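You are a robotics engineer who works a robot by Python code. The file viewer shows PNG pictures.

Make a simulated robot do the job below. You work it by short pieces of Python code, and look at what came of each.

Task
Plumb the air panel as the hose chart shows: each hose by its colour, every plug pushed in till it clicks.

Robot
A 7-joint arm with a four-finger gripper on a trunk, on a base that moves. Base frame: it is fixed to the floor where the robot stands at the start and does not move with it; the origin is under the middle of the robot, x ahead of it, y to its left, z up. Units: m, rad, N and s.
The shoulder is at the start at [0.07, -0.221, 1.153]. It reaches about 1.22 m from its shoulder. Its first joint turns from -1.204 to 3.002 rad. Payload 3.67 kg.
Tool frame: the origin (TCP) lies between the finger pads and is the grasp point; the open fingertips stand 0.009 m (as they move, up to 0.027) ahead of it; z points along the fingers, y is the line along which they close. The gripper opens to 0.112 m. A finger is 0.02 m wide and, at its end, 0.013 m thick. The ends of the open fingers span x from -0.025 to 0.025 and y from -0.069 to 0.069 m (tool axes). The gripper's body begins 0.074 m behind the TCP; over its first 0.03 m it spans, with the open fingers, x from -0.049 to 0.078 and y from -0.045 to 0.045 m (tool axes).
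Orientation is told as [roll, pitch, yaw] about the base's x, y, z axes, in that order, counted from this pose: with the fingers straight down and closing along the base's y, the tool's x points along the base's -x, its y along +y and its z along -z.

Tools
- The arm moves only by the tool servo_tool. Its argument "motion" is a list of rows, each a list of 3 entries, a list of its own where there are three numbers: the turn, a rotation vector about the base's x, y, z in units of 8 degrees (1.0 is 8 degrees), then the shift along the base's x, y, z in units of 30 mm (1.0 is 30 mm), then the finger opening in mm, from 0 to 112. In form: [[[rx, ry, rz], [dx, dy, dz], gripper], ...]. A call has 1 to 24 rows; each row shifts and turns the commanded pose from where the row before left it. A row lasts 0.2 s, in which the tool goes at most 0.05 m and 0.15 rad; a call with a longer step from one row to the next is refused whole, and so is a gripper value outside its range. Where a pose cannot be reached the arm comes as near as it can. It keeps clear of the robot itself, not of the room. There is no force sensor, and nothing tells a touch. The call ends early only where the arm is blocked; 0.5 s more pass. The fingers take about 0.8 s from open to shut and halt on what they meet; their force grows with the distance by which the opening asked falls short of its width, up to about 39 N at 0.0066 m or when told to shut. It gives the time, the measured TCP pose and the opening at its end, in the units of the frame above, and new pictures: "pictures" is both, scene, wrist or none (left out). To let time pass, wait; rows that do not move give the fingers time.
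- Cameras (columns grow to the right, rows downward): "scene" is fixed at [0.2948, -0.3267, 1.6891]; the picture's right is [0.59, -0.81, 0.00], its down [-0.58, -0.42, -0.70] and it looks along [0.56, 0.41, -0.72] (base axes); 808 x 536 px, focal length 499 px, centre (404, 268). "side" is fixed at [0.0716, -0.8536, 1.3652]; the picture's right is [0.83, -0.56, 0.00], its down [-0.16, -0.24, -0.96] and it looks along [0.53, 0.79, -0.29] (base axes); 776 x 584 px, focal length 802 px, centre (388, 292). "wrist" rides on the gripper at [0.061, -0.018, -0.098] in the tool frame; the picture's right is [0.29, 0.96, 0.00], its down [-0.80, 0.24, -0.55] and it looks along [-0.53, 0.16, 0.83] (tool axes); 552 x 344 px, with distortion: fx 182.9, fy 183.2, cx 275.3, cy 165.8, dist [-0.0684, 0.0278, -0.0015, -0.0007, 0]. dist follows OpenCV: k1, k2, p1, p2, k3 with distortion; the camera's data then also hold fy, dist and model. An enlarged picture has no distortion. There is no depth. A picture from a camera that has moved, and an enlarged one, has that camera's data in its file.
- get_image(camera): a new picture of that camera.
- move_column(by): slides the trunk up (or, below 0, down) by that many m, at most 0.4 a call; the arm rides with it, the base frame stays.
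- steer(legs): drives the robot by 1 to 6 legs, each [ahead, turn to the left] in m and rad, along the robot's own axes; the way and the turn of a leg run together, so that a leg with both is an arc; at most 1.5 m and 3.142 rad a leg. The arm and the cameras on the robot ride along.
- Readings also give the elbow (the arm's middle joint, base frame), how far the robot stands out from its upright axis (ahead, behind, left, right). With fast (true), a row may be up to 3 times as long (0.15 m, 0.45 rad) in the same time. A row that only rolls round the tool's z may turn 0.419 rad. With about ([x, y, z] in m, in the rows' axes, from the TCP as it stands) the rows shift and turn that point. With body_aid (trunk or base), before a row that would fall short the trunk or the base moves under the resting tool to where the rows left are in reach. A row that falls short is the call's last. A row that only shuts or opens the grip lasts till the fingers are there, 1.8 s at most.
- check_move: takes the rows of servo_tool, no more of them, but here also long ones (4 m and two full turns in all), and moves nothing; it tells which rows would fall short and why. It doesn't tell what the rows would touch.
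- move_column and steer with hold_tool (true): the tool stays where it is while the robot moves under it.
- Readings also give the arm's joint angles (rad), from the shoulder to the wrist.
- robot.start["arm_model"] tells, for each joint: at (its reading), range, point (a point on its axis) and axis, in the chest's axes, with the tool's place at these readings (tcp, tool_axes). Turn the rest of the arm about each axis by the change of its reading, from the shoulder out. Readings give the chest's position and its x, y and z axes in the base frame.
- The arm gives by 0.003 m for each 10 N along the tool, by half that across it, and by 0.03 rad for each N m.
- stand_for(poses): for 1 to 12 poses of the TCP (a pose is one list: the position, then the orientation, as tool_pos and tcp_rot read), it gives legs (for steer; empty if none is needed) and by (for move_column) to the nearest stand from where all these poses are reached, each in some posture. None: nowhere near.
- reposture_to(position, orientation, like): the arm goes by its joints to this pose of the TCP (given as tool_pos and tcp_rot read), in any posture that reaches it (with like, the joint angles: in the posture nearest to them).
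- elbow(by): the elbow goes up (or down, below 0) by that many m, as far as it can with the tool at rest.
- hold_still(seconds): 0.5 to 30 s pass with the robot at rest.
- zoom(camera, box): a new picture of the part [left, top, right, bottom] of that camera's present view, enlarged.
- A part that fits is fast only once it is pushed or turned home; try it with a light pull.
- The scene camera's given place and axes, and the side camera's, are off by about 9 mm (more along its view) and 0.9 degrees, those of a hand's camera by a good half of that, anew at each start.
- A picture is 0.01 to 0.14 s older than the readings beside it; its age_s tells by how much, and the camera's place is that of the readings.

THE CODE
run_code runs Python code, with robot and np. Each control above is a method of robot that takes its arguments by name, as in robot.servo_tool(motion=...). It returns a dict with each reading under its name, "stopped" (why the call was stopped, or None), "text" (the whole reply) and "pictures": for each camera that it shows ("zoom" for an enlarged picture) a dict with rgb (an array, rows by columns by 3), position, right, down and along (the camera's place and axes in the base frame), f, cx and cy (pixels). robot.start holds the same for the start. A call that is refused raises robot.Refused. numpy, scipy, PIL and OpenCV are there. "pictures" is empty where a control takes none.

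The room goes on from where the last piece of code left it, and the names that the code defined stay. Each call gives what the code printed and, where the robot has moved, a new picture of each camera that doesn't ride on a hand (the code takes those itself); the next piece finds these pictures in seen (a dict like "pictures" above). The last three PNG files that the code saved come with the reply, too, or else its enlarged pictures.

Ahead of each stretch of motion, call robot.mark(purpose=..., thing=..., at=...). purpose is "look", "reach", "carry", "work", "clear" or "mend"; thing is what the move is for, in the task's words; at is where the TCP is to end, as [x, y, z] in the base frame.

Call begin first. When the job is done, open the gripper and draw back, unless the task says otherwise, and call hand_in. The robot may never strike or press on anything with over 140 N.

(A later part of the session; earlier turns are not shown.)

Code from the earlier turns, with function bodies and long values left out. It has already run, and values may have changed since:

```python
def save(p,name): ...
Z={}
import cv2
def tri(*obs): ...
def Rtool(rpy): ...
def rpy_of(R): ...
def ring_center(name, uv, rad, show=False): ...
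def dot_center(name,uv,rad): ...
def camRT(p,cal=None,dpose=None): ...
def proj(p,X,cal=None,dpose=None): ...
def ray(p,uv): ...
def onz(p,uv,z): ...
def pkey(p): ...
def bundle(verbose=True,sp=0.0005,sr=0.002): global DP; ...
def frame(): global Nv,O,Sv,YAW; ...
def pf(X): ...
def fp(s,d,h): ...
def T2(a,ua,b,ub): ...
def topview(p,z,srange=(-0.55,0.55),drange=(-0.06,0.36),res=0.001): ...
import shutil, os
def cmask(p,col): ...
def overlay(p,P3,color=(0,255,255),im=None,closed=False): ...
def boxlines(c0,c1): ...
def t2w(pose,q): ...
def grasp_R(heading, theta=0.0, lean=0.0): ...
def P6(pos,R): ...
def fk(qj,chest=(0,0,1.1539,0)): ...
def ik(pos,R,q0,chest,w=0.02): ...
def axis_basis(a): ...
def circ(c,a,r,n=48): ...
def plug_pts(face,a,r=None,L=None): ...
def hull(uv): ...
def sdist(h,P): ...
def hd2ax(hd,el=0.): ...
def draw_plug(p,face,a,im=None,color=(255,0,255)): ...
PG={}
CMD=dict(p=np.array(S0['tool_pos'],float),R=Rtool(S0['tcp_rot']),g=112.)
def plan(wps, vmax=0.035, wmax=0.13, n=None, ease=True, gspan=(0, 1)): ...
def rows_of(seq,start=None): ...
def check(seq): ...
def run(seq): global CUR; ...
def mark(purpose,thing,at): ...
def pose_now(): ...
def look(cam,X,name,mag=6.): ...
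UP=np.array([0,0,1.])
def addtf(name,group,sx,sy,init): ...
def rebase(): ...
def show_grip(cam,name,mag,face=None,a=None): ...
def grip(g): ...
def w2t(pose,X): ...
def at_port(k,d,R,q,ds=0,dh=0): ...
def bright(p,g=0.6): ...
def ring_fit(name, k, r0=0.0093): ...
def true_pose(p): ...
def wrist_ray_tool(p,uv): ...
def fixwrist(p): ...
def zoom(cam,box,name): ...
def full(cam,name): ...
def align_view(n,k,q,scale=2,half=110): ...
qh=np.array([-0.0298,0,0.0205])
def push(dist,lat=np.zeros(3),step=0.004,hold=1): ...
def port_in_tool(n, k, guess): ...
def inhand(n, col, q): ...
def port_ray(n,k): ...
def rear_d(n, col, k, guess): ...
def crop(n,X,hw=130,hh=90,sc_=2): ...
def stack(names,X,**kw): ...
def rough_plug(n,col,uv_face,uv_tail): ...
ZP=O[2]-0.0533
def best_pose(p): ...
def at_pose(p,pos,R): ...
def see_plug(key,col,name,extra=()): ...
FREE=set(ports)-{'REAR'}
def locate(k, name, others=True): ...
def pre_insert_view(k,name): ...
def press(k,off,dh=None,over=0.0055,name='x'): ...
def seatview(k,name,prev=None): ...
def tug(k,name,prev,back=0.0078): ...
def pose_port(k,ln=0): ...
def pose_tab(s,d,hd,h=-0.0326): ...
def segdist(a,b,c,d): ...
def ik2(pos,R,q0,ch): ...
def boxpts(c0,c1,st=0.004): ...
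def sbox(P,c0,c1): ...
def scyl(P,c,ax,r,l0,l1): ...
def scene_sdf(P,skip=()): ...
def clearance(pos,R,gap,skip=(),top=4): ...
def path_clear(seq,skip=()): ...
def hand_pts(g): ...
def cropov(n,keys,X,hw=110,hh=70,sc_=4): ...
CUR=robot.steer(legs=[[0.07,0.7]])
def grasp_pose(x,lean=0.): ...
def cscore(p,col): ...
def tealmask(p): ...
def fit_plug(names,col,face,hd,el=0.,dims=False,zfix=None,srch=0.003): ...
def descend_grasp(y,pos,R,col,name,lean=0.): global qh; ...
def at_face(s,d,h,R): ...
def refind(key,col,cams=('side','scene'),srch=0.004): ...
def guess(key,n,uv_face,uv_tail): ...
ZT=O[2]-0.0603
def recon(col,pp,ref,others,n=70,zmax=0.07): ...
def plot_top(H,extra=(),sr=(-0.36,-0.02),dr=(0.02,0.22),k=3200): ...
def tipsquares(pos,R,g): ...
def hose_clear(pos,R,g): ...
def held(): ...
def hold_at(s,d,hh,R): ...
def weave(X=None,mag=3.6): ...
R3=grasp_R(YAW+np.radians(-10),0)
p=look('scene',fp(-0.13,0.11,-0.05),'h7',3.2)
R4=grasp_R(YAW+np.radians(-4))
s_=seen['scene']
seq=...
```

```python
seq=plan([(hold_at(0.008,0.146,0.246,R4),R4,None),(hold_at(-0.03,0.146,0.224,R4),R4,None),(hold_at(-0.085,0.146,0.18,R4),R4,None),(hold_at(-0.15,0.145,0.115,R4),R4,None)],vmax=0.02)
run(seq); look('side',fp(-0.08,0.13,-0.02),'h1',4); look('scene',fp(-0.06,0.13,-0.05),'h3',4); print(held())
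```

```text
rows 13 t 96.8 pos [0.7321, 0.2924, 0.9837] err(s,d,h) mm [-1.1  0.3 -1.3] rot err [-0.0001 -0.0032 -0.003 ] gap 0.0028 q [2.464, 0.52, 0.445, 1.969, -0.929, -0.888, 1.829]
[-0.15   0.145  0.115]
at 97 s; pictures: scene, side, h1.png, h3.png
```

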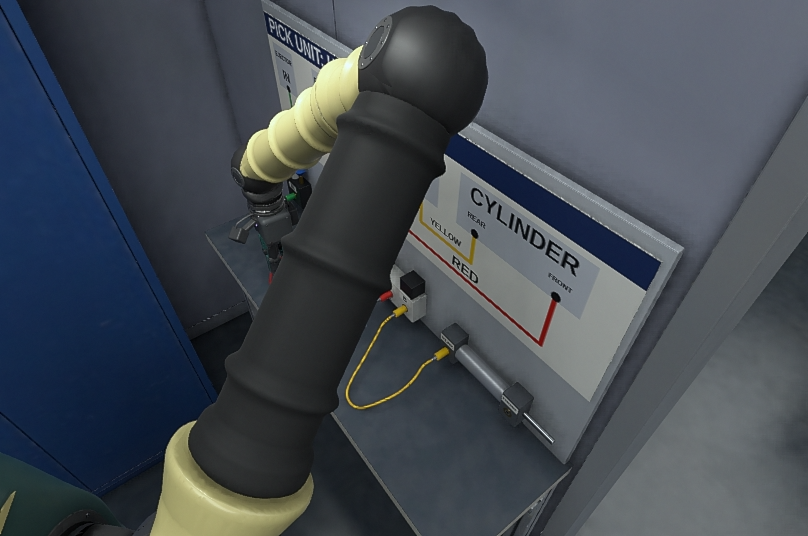

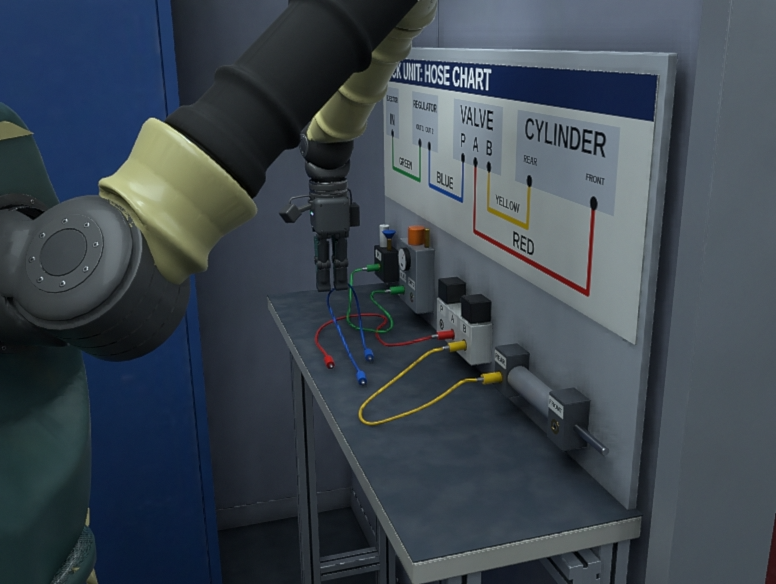

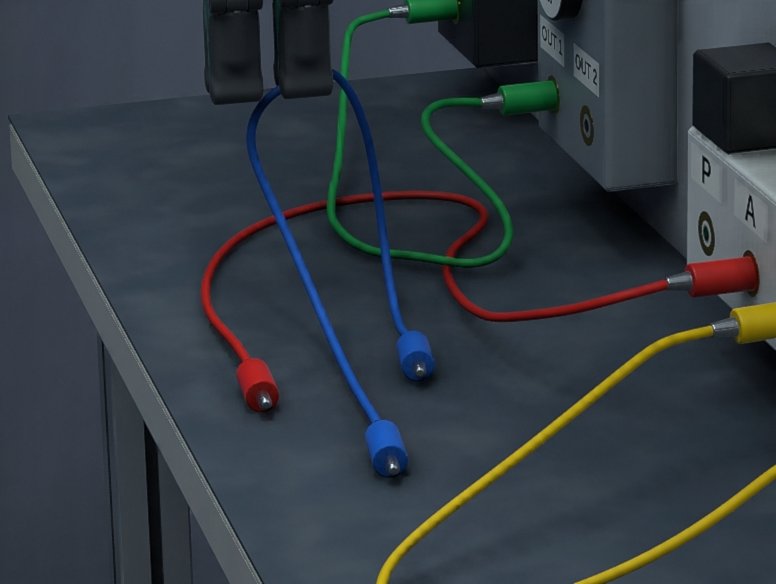

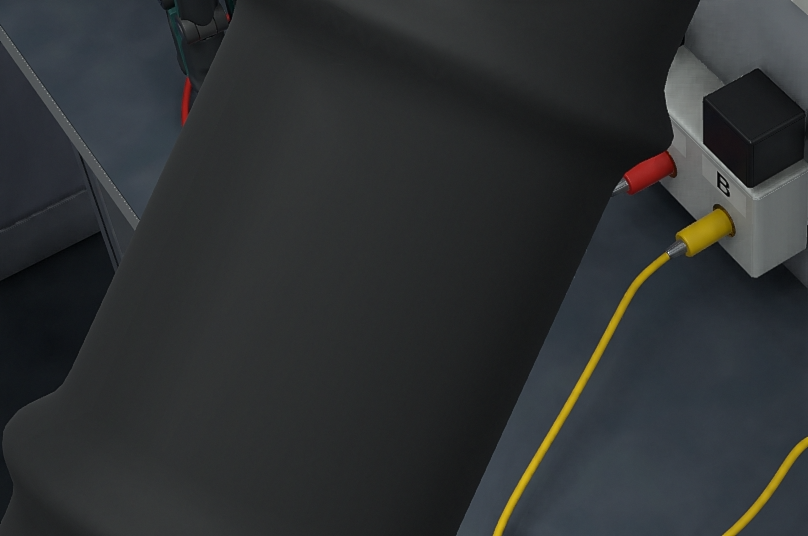

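```python
seq=plan([(hold_at(-0.195,0.144,0.06,R4),R4,None),(hold_at(-0.22,0.143,0.009,R4),R4,None)],vmax=0.022); path_clear(seq); run(seq)
mark('clear','blue hose',CMD['p']+0.03*UP); grip(18.)
look('side',fp(-0.10,0.13,-0.04),'h1',5)
```

```text
least clearance [((4.0, 'finger', 'table'), 7), ((9.5, 'finger', 'table'), 6), ((22.1, 'finger', 'table'), 5)]
rows 8 t 98.9 pos [0.7519, 0.358, 0.879] err(s,d,h) mm [ 0.4  2.6 -0. ] rot err [ 0.0014 -0.0048  0.001 ] gap 0.0028 q [2.241, 0.403, 0.466, 1.817, -0.955, -0.777, 1.852]
rows 1 t 99.4 pos [0.7527, 0.3575, 0.8812] err(s,d,h) mm [0.6 1.7 2.2] rot err [ 0.0021 -0.0029  0.001 ] gap 0.0177 q [2.241, 0.405, 0.468, 1.815, -0.953, -0.778, 1.85]
at 99 s; pictures: scene, side, h1.png
```

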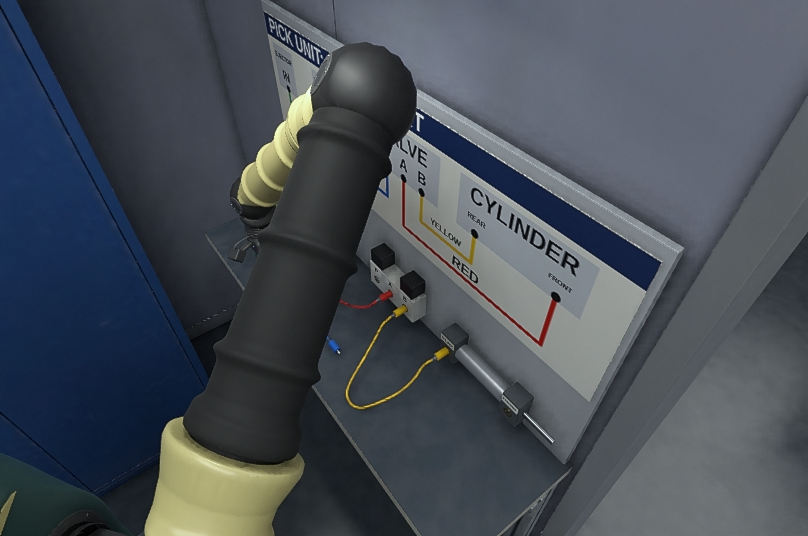

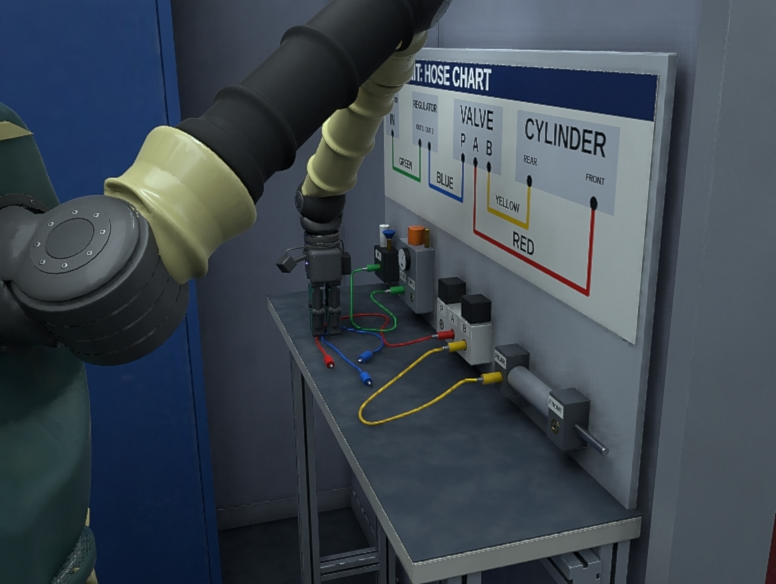

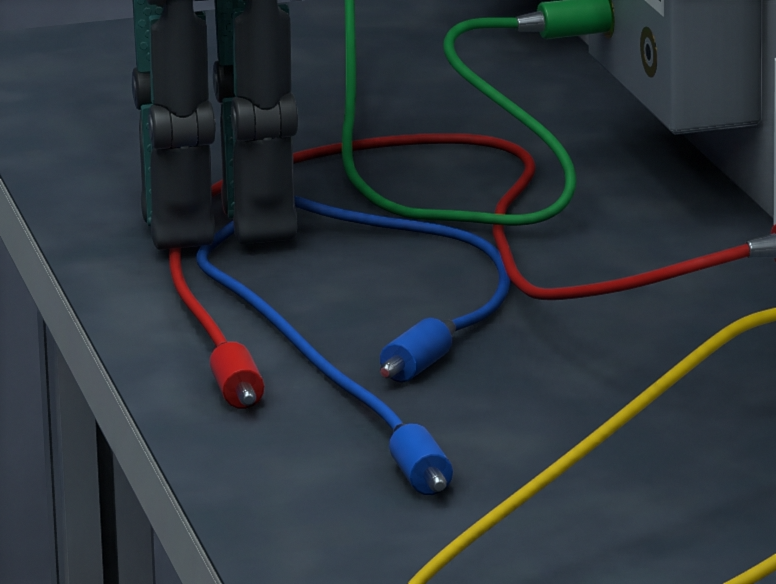

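```python
guess('b1','h1',(398,363),(450,326)); guess('b2','h1',(431,474),(400,428))
refind('b1','blue',('side',)); refind('b2','blue',('side','scene'))
p=Z['h1']; tv=topview(p,ZT+0.003,(-0.30,0.10),(0.03,0.23),0.0004)
pg,Rg=grasp_pose(PG['b1'])
for P in tipsquares(pg,Rg,0.022): cv2.polylines(tv,[np.array([((q[0]+0.30)/0.0004,(q[1]-0.03)/0.0004) for q in pf(P)],np.int32)],True,(255,255,0),1)
save(tv,'top.png')
```

```text
b1 [-0.0698  0.1346 -0.0533] -134.5 {'rside': 82} 0.051
b2 [ 0.0221  0.1489 -0.0533] -90.0 {'rside': 79, 'rscene': 83} 0.084
at 99 s; pictures: rf_b1.png, rf_b2.png, top.png
```

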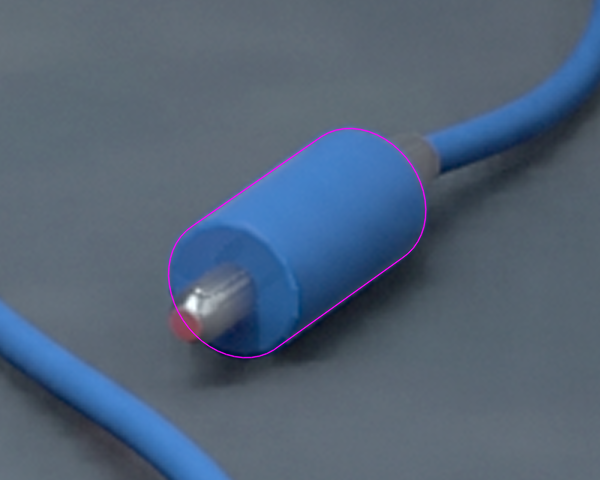

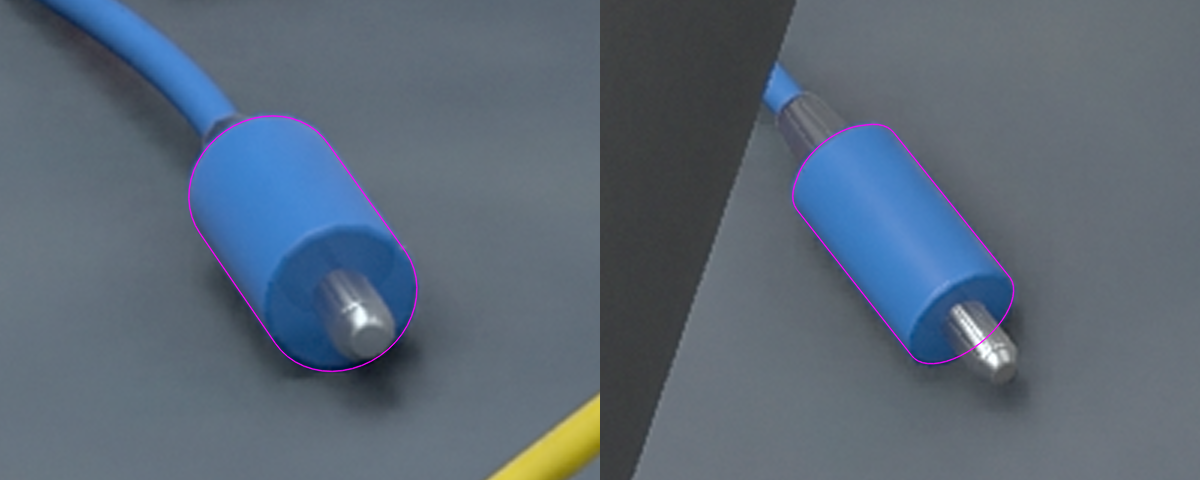

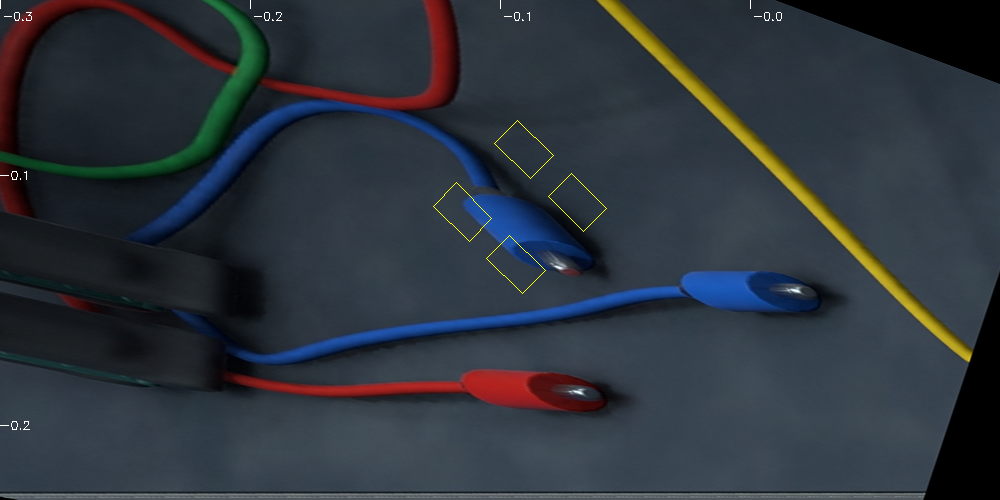

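```python
p0=CMD['p'].copy(); pg,Rg=grasp_pose(PG['b1']); nose=hd2ax(PG['b1'][3]); pre=pg+0.034*UP+0.01*nose
seq=plan([(p0+0.03*UP,grasp_R(YAW+np.radians(-10)),20),(0.5*(p0+pre)+0.045*UP,grasp_R(YAW+np.radians(-72)),22),(pre,Rg,22)],vmax=0.03,wmax=0.135)
check(seq+[(pg,Rg,22)]); path_clear(seq); print(len(seq),CUR['text'])
ch=(0.066,0.023,CUR['chest position'][2],0.697)
x,e,mg=ik2(pg,Rg,np.array(CUR['joint angles']),ch); print(x,e,mg, pf(fk(x,ch)[2][3]))
```

```text
check: every row is in reach
least clearance [((19.8, 'finger', 'table'), 0), ((35.2, 'finger', 'table'), 18), ((37.3, 'finger', 'table'), 17)]
19 t: 99.4
tool_pos: [0.7527, 0.3575, 0.8812]
tcp_rot: [0.003, -0.002, -0.366]
finger_gap: 0.0177
joint angles: [2.241, 0.405, 0.468, 1.815, -0.953, -0.778, 1.85]
elbow: [0.6894, 0.0073, 1.4268]
joints allow a turn about the tool's z of: [2.269, -5.061]
trunk travel left (down, up): [-0.601, 0.239]
robot x, y, heading: [0.0659, 0.0213, 0.697]
stands out: [0.811, 0.28, 0.3, 0.503]
chest position: [0.0661, 0.024, 1.1528]
chest axes: [[0.7677, 0.6408, 0.0], [-0.6408, 0.7677, 0.0003], [0.0002, -0.0002, 1.0]]
[ 2.3954 -0.1327 -0.2517  2.0135  0.5982 -0.4866  2.6999] 0.0013512405647634366 [0.5717 0.2688 2.3139 0.4998 2.2642 1.5205 0.3021] [0.0141 0.3414 0.5991]
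at 99 s; pictures: scene, side
```

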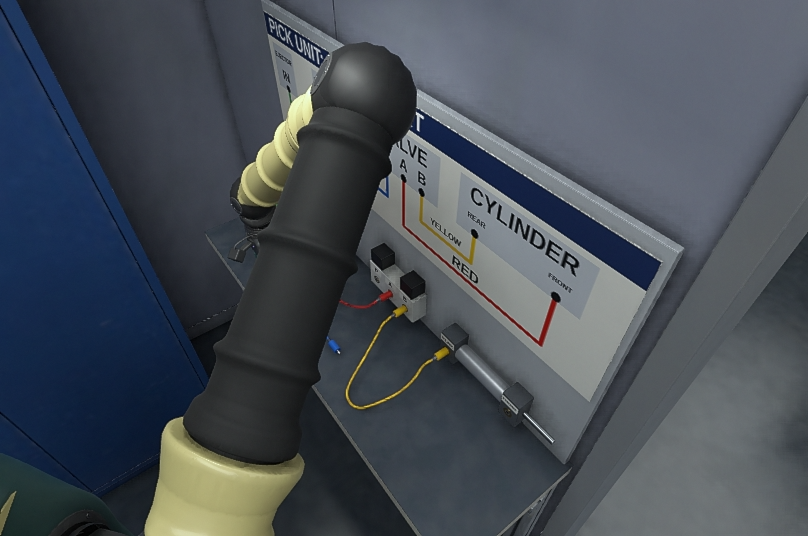

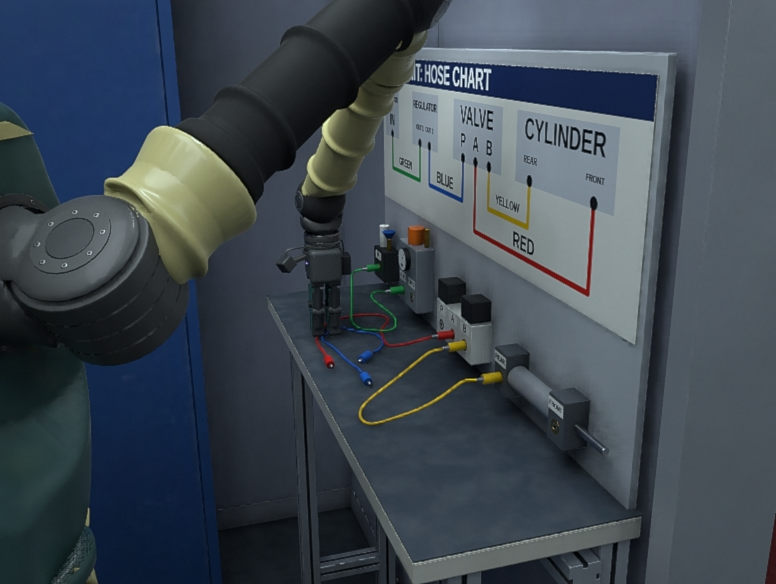

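```python
print(clearance(pg,Rg,22))
mark('reach','blue hose plug',pg); run(seq)
y,pos,R=see_plug('b1','blue','p11')
look('side',fp(-0.10,0.12,-0.04),'h1',6); print(pf(np.array(CUR['elbow'])))
```

```text
[(1.2, 'finger', 'table'), (41.6, 'knuckle', 'table'), (62.0, 'cam', 'reg'), (63.8, 'body', 'valve')]
rows 19 t 103.7 pos [0.7521, 0.2162, 0.91] err(s,d,h) mm [-0.4  1.  -0.6] rot err [-0.0039 -0.0033  0.0006] gap 0.0217 q [2.478, -0.094, -0.211, 2.047, 0.431, -0.49, 2.843]
wrist sees plug at [-0.0676  0.1344 -0.0533] -134.37910876115836 was [-0.0698  0.1346 -0.0533] -134.5005041419492 {'_w': 48} 0.042
[0.0495 0.3422 0.6294]
at 104 s; pictures: scene, side, p11.png, h1.png
```

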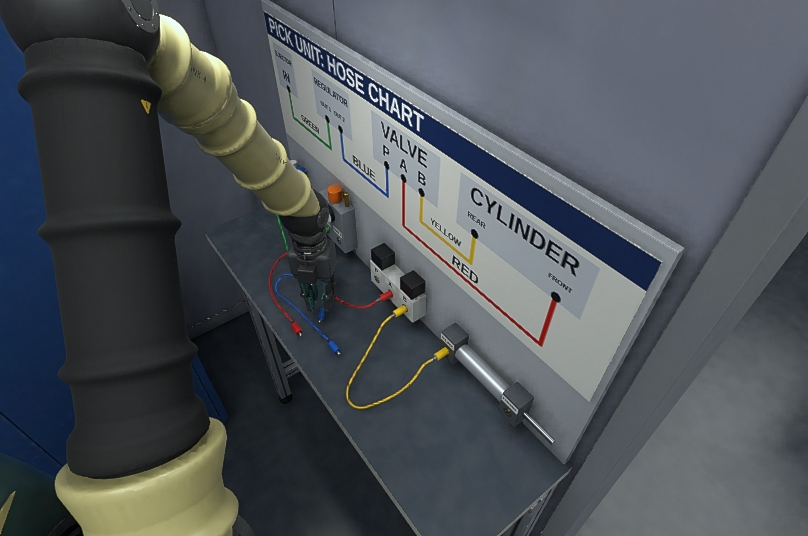

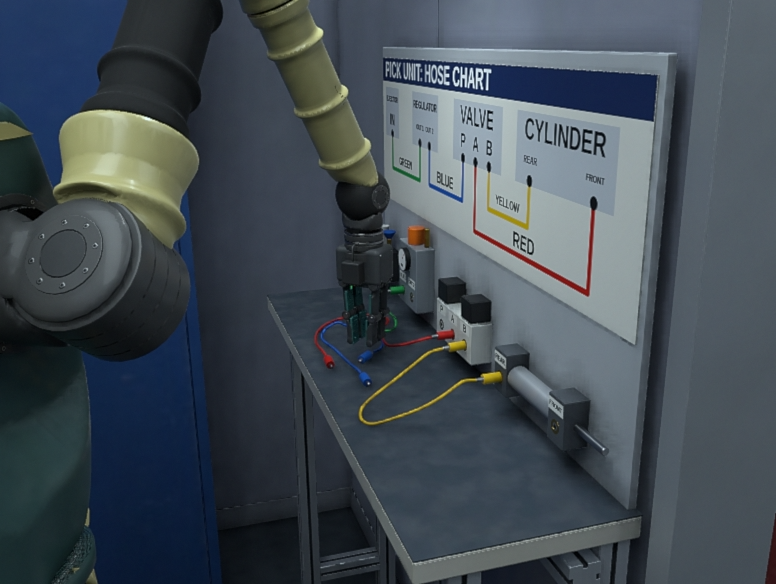

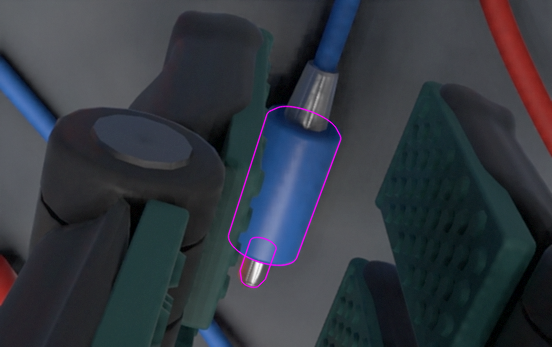

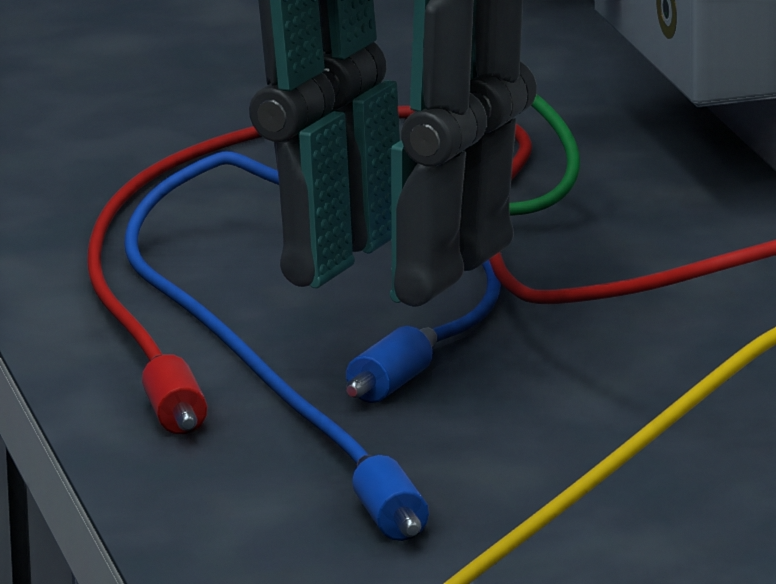

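```python
def descend_grasp(y,pos,R,col,name,lean=0.,via=None):
    global qh
    pg,Rg=grasp_pose(y,lean); CMD['p']=pos.copy(); CMD['R']=R.copy(); z=Rg[:,2]
    run(plan([(pg+(0.55*((pos-pg)@z)*z if via is None else via),Rg,None),(pg,Rg,None)],vmax=0.014))
    grip(6.)
    p=look('wrist',t2w(pose_now(),[-0.02,0,0.02]),name,5); pos,R=best_pose(p); zq=(ZP-pos[2]+0.031*R[2,0])/R[2,2]
    q,yw,nn,e=inhand(name,col,np.array([-0.031,0,zq])); print('in hand',q,yw,nn,round(e,3)); qh=np.array([q[0],0,q[2]])
    save(draw_plug(dict(p,rgb=bright(p,0.75)),t2w(p['pose'],q),-Rtool(p['pose'][1])[:,0]),name+'.png')
descend_grasp(y,pos,R,'blue','p12',via=0.013*UP+0.008*nose)
look('side',t2w(pose_now(),[0,0,0.0]),'e2',6)
```

```text
rows 5 t 105.0 pos [0.7611, 0.2165, 0.8773] err(s,d,h) mm [ 1.6 -0.4  0.7] rot err [ 0.0017  0.0032 -0.0025] gap 0.0217 q [2.402, -0.119, -0.244, 2.018, 0.574, -0.482, 2.712]
rows 1 t 105.5 pos [0.761, 0.2189, 0.8761] err(s,d,h) mm [-0.7  0.4 -0.5] rot err [ 0.0017  0.0032 -0.0005] gap 0.0141 q [2.402, -0.119, -0.244, 2.018, 0.574, -0.482, 2.714]
in hand [-0.0308  0.0001  0.0207] -0.00173218752955186 40 0.037
at 106 s; pictures: scene, side, p12.png, e2.png
```

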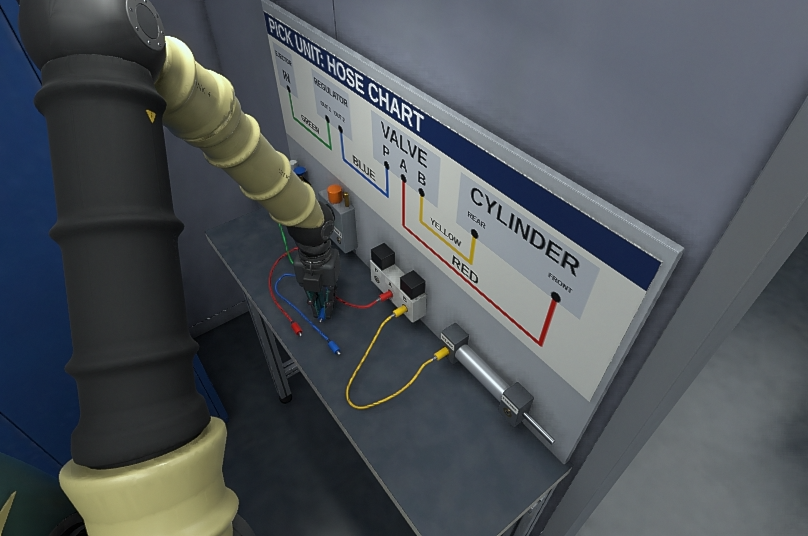

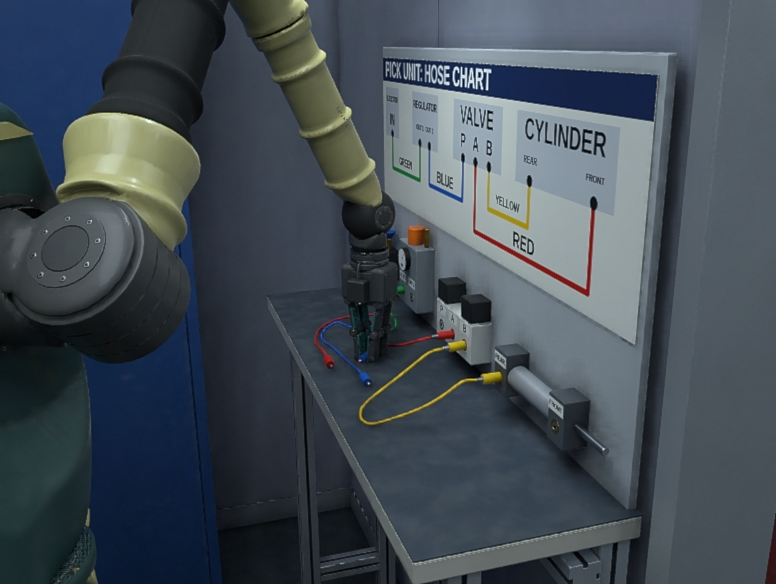

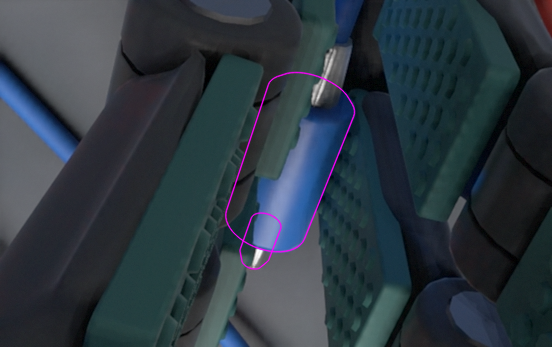

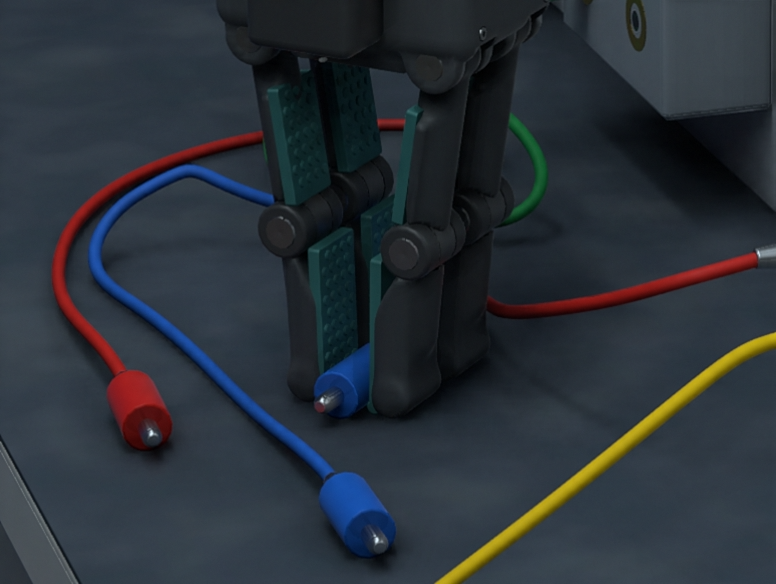

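```python
L2=np.radians(37); Ri=grasp_R(YAW,0,L2)
Ra=grasp_R(YAW+np.radians(-124)); Rb=grasp_R(YAW+np.radians(-62),0,np.radians(14)); Rc=grasp_R(YAW+np.radians(-8),0,np.radians(34))
seq=plan([(at_face(-0.066,0.13,-0.022,Ra),Ra,None),(at_face(-0.115,0.075,0.008,Rb),Rb,None),(at_face(-0.197,0.032,0.003,Rc),Rc,None),(at_port('OUT2',0.0145,Ri,qh),Ri,None)],vmax=0.022,wmax=0.13)
print(len(seq)); check(seq+[(at_port('OUT2',-0.006,Ri,qh),Ri,6)]); path_clear(seq)
```

```text
21
check: every row is in reach
least clearance [((13.5, 'finger', 'table'), 0), ((13.7, 'knuckle', 'gauge'), 20), ((17.4, 'knuckle', 'gauge'), 19)]
at 106 s; pictures: scene, side
```

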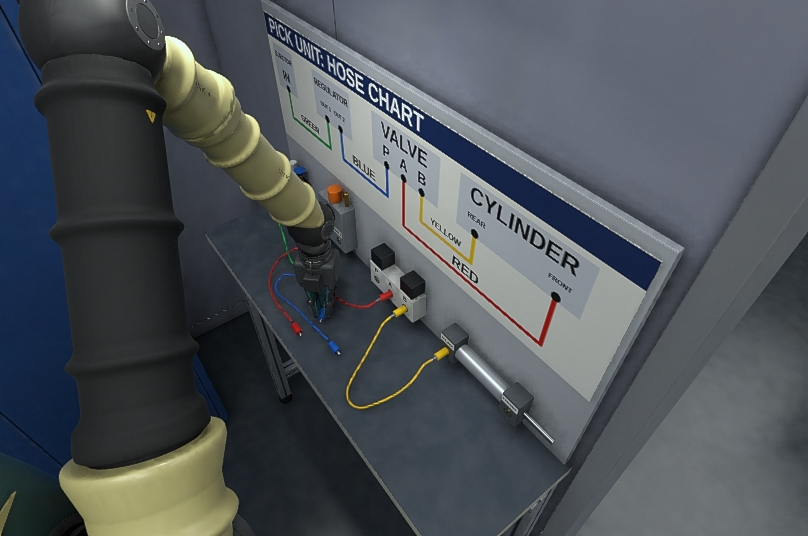

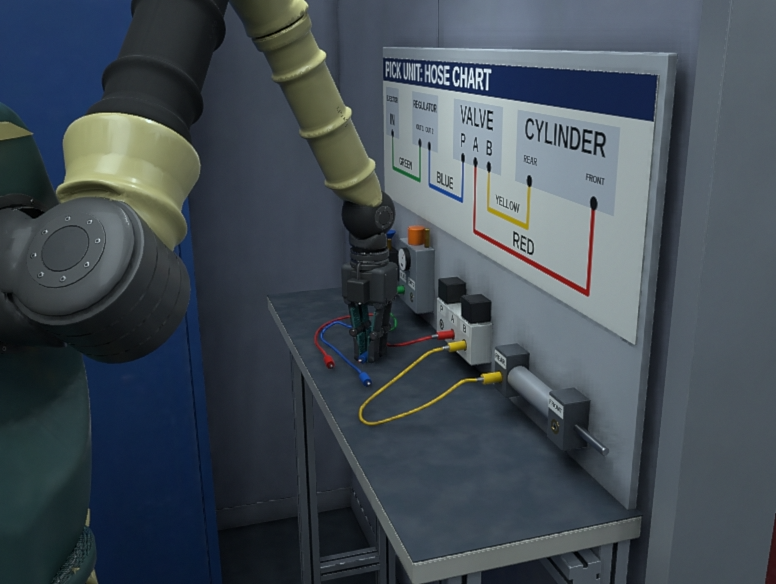

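```python
import inspect
print(len(seq), qh)
mark('carry','blue hose plug to regulator OUT 2',at_port('OUT2',0,Ri,qh))
run(seq)
pos,R,off=pre_insert_view('OUT2','o2a')
print(off)
```

```text
21 [-0.0308  0.      0.0207]
rows 21 t 110.2 pos [0.8567, 0.2978, 0.9253] err(s,d,h) mm [-0.9 -0.7 -0.5] rot err [-0.001  -0.0007 -0.0029] gap 0.0141 q [2.436, 0.599, 0.155, 1.957, -0.579, -0.054, 1.164]
rings [('OUT2', 56)] cost 0.31 shift [ 0.2  0.1  0.5  0.  -0.2  0. ] face offset s,d,h mm [-0.65 13.51  0.1 ]
[-0.0006  0.0135  0.0001]
at 110 s; pictures: scene, side, o2as.png, o2aal.png
```

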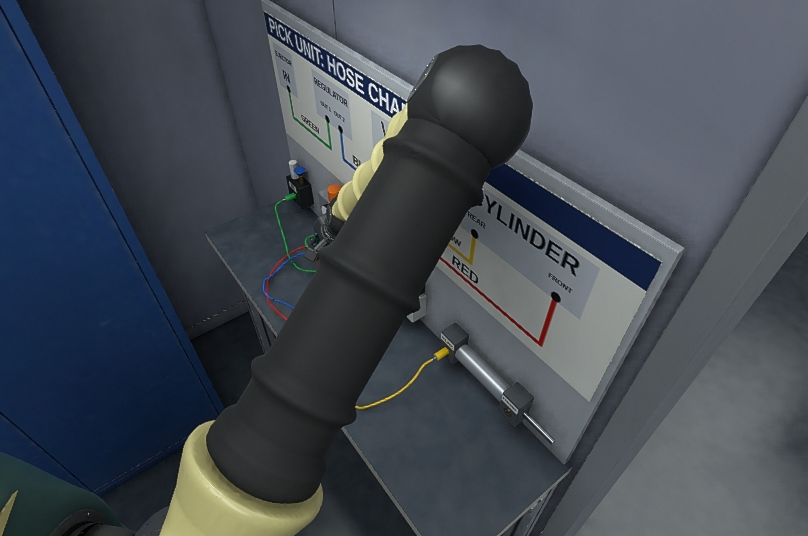

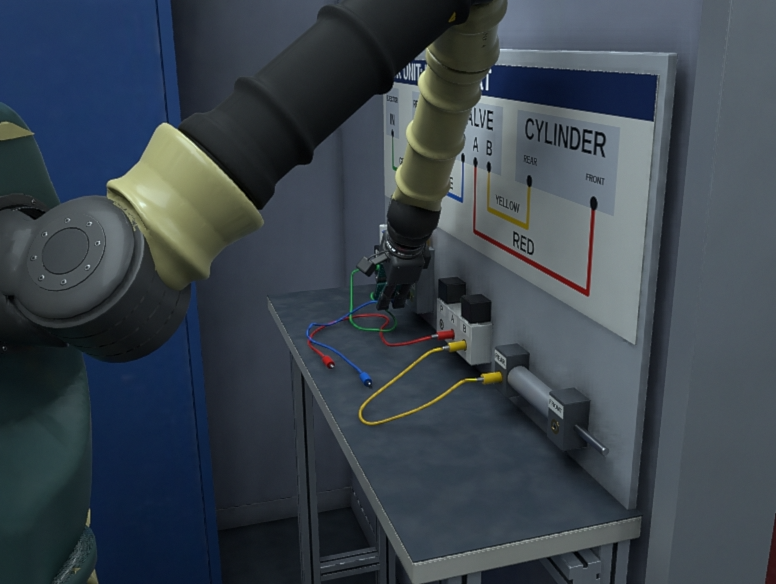

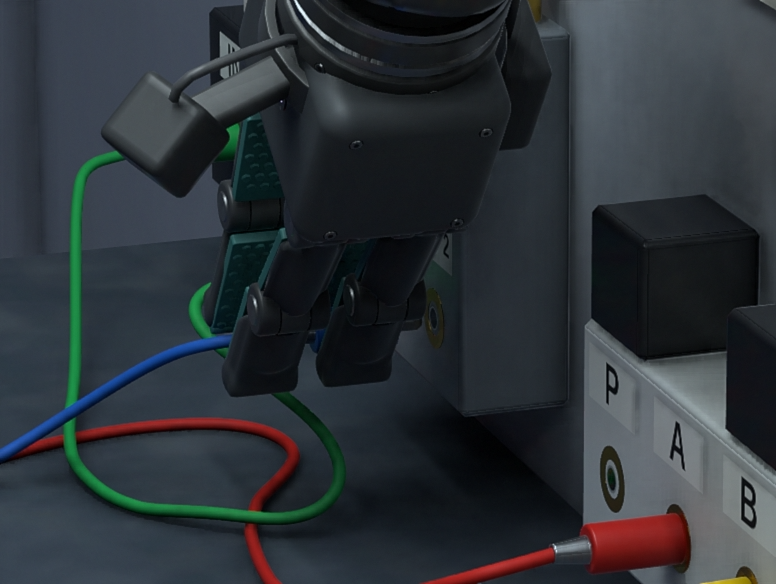

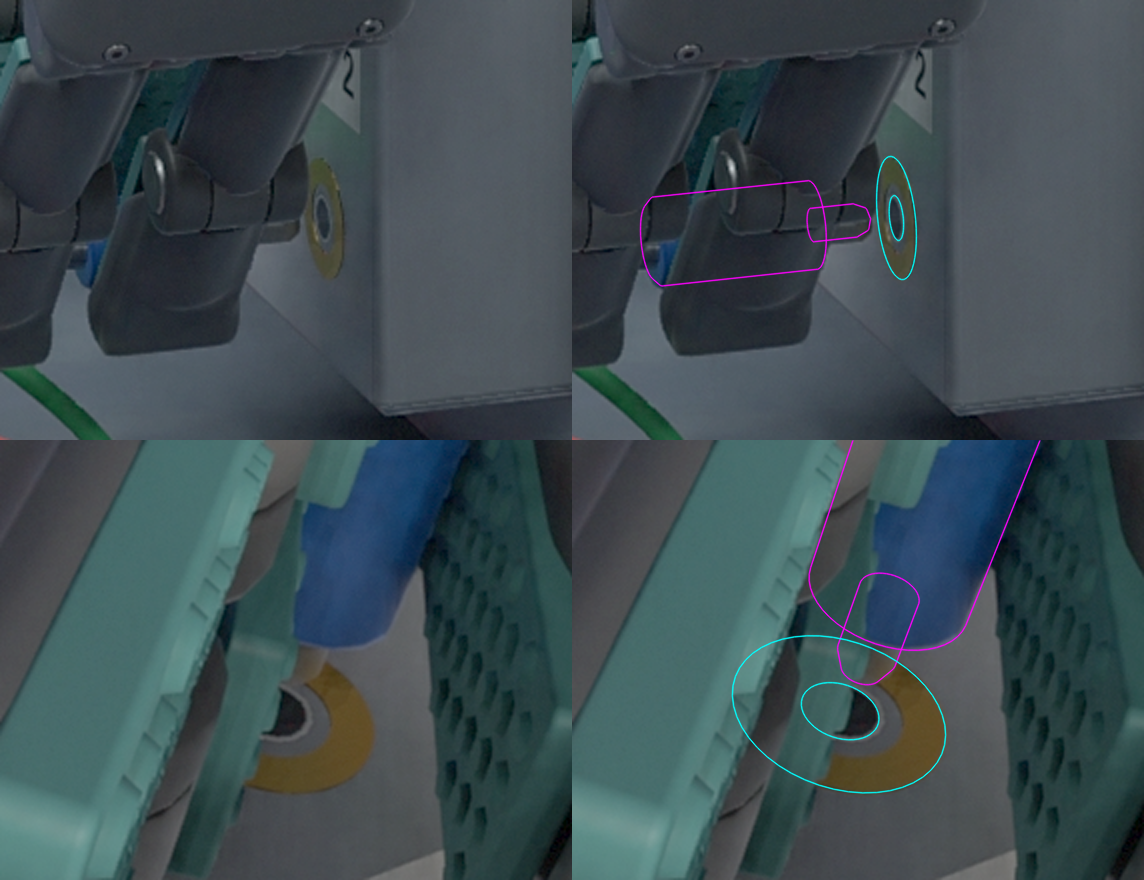

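```python
print(clearance(at_port('OUT2',0,Ri,qh),Ri,14))
mark('work','press blue hose plug into regulator OUT 2',at_port('OUT2',0,Ri,qh))
press('OUT2',off,dh=0.0001,name='o2b')
```

```text
[(4.4, 'knuckle', 'reg'), (5.9, 'finger', 'reg'), (7.7, 'body', 'reg'), (11.2, 'knuckle', 'gauge')]
rows 7 t 111.6 pos [0.8695, 0.2922, 0.9261] err(s,d,h) mm [0.  4.5 0.4] rot err [-0.0013  0.0087  0.0062] gap 0.0141 q [2.424, 0.639, 0.175, 1.925, -0.588, -0.099, 1.138]
at 112 s; pictures: scene, side, o2b.png
```

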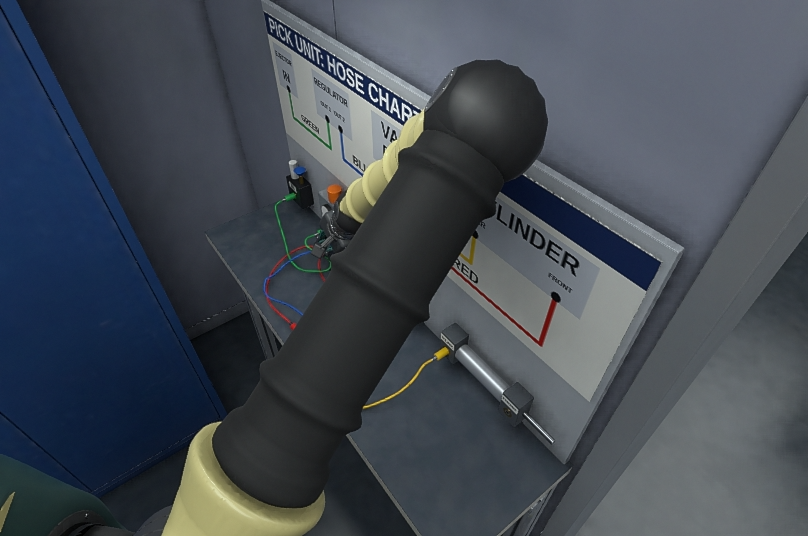

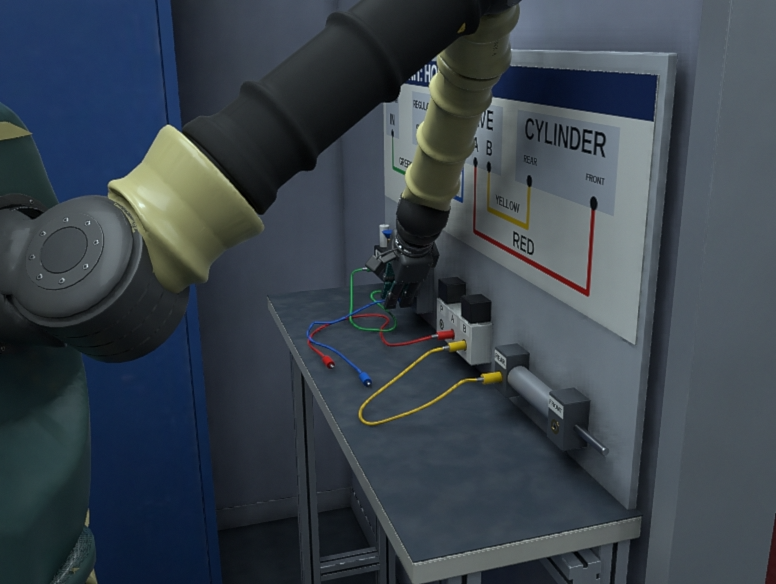

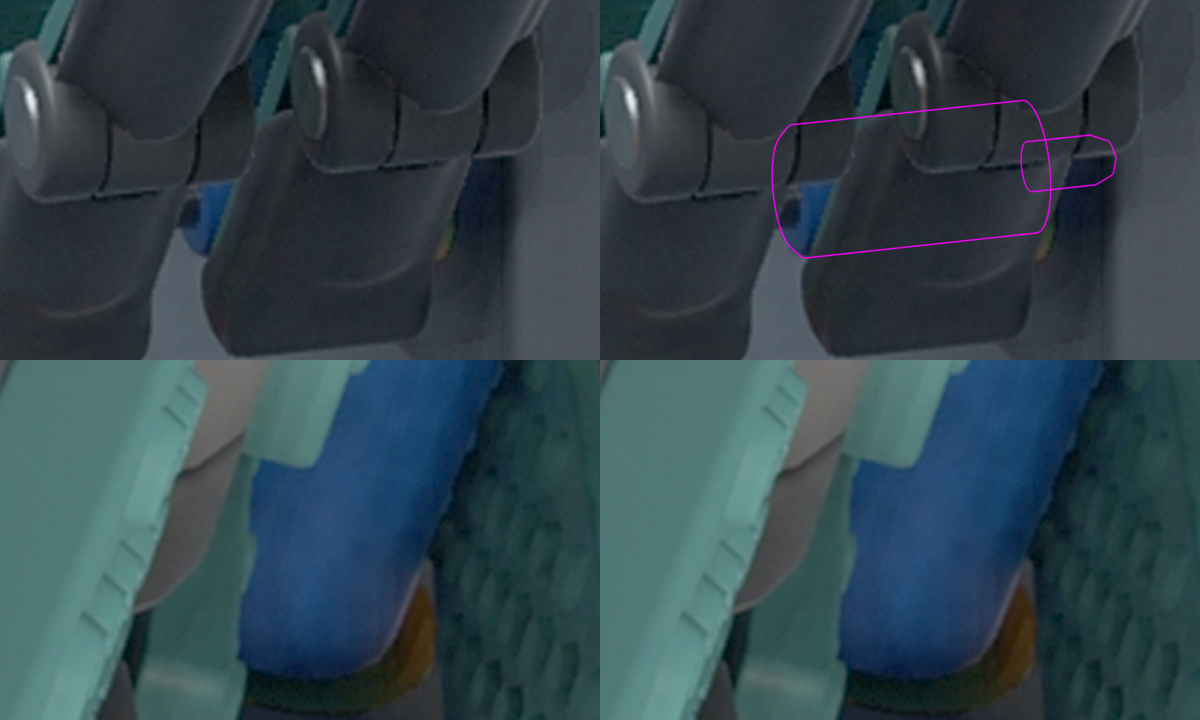

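```python
tug('OUT2','o2c','o2b')
```

```text
rows 3 t 112.5 pos [0.8692, 0.2925, 0.9256] err(s,d,h) mm [-0.2 -3.  -0.1] rot err [ 0.0004 -0.0064 -0.0049] gap 0.0141 q [2.431, 0.614, 0.159, 1.936, -0.581, -0.068, 1.147]
at 113 s; pictures: scene, side, o2c.png
```

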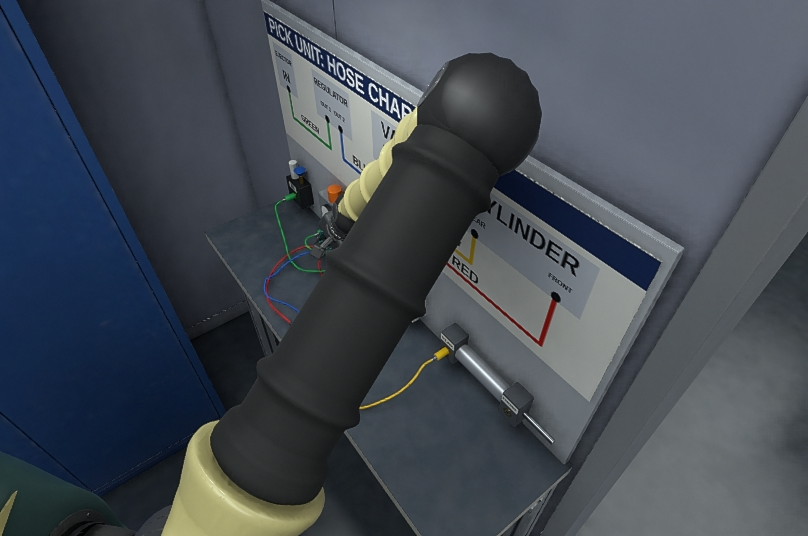

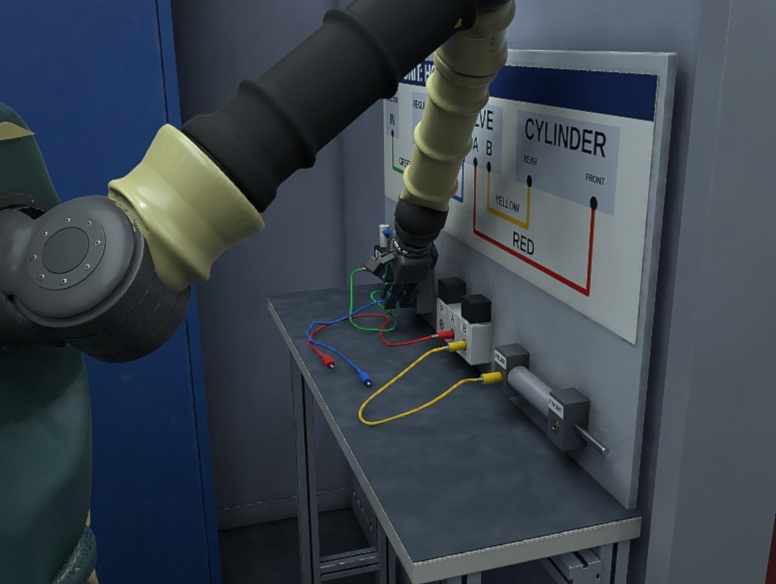

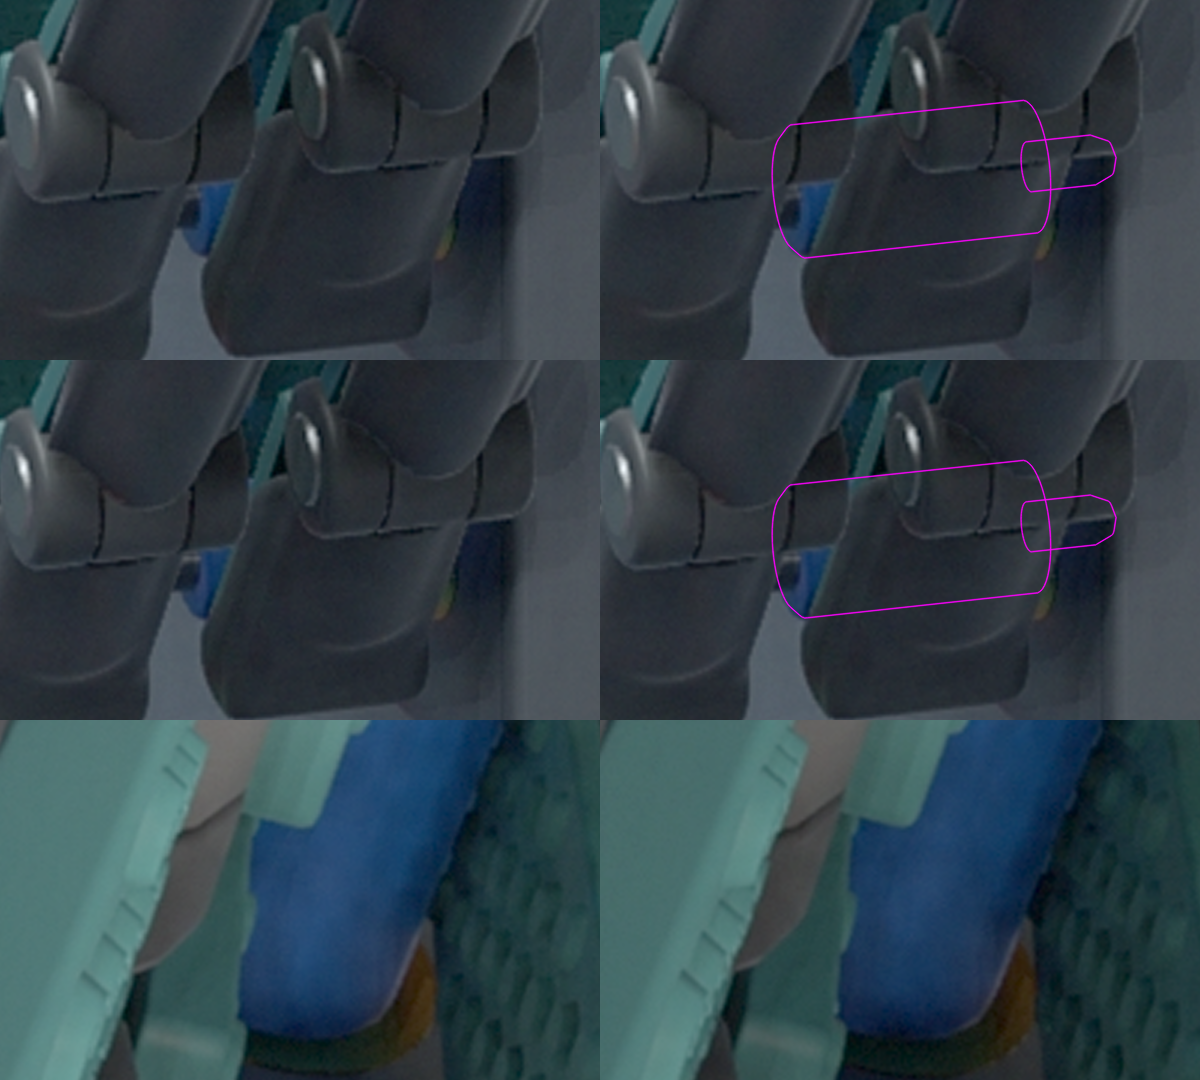

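```python
FREE.discard('OUT2')
print(PG['b2'],PG['r1'])
look('side',fp(-0.1,0.12,-0.05),'t1',4)
```

```text
[ 0.6938  0.1218  0.8559 -1.8686  0.      0.0069  0.026 ] [ 0.6743  0.1995  0.8559 -2.0575  0.      0.0069  0.026 ]
at 113 s; pictures: t1.png
```

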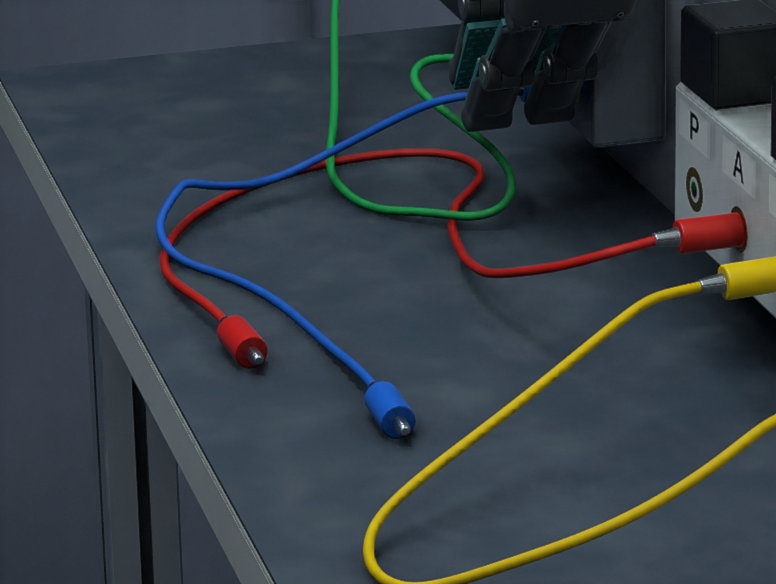

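```python
guess('r1','t1',(252,352),(230,328))
print('r1 guess',pf(PG['r1'][:3]),np.degrees(PG['r1'][3]-YAW))
refind('b2','blue',cams=('side',))
refind('r1','red',cams=('side',))
pg,Rg=grasp_pose(PG['b2'])
p0=CMD['p'].copy(); R0=CMD['R'].copy()
print(pf(p0),pf(pg))
w1=p0-0.028*R0[:,2]-0.008*Nv
w2=fp(-0.13,0.075,0.055)
_g=CMD['g']; CMD['g']=24.
seq=plan([(w1,R0,24.),(w2,None,None),(pg+0.032*UP,Rg,25.)],vmax=0.035,wmax=0.135)
CMD['g']=_g
print(len(seq)); check(seq); path_clear(seq)
for p_,R_,g_ in seq: print(np.round(pf(p_+0.027*R_[:,2]),3),g_)
```

```text
r1 guess [-0.0635  0.1882 -0.0533] -84.37539657454094
b2 [ 0.0233  0.1503 -0.0533] -90.0 {'rside': 79} 0.047
r1 [-0.0632  0.1885 -0.0533] -85.4 {'rside': 79} 0.077
[-0.1924  0.0342  0.0164] [-0.0077  0.1503 -0.0326]
18
check: every row is in reach
least clearance [((10.1, 'finger', 'plugOUT2'), 0), ((26.2, 'body', 'valve'), 1), ((33.1, 'finger', 'table'), 17)]
[-0.199  0.038  0.01 ] 24.0
[-0.175  0.053  0.026] 24.0
[-0.149  0.073  0.033] 24.0
[-0.121  0.091  0.033] 24.125330016595168
[-0.093  0.107  0.032] 24.273593207374972
[-0.074  0.117  0.029] 24.383532558551757
[-0.061  0.124  0.026] 24.46961014666439
[-0.05   0.13   0.022] 24.543116347271592
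[-0.041  0.134  0.018] 24.60854171056335
[-0.033  0.137  0.013] 24.668208121986865
[-0.027  0.14   0.008] 24.7235083247874
[-0.022  0.142  0.003] 24.775352172247832
[-0.017  0.144 -0.003] 24.824374354207695
[-0.014  0.146 -0.008] 24.871037043323916
[-0.011  0.148 -0.015] 24.915690365674795
[-0.009  0.149 -0.021] 24.958604874290906
[-0.008  0.15  -0.026] 24.987729984534504
[-0.008  0.15  -0.028] 25.0
at 113 s; pictures: scene, side, rf_b2.png, rf_r1.png
```

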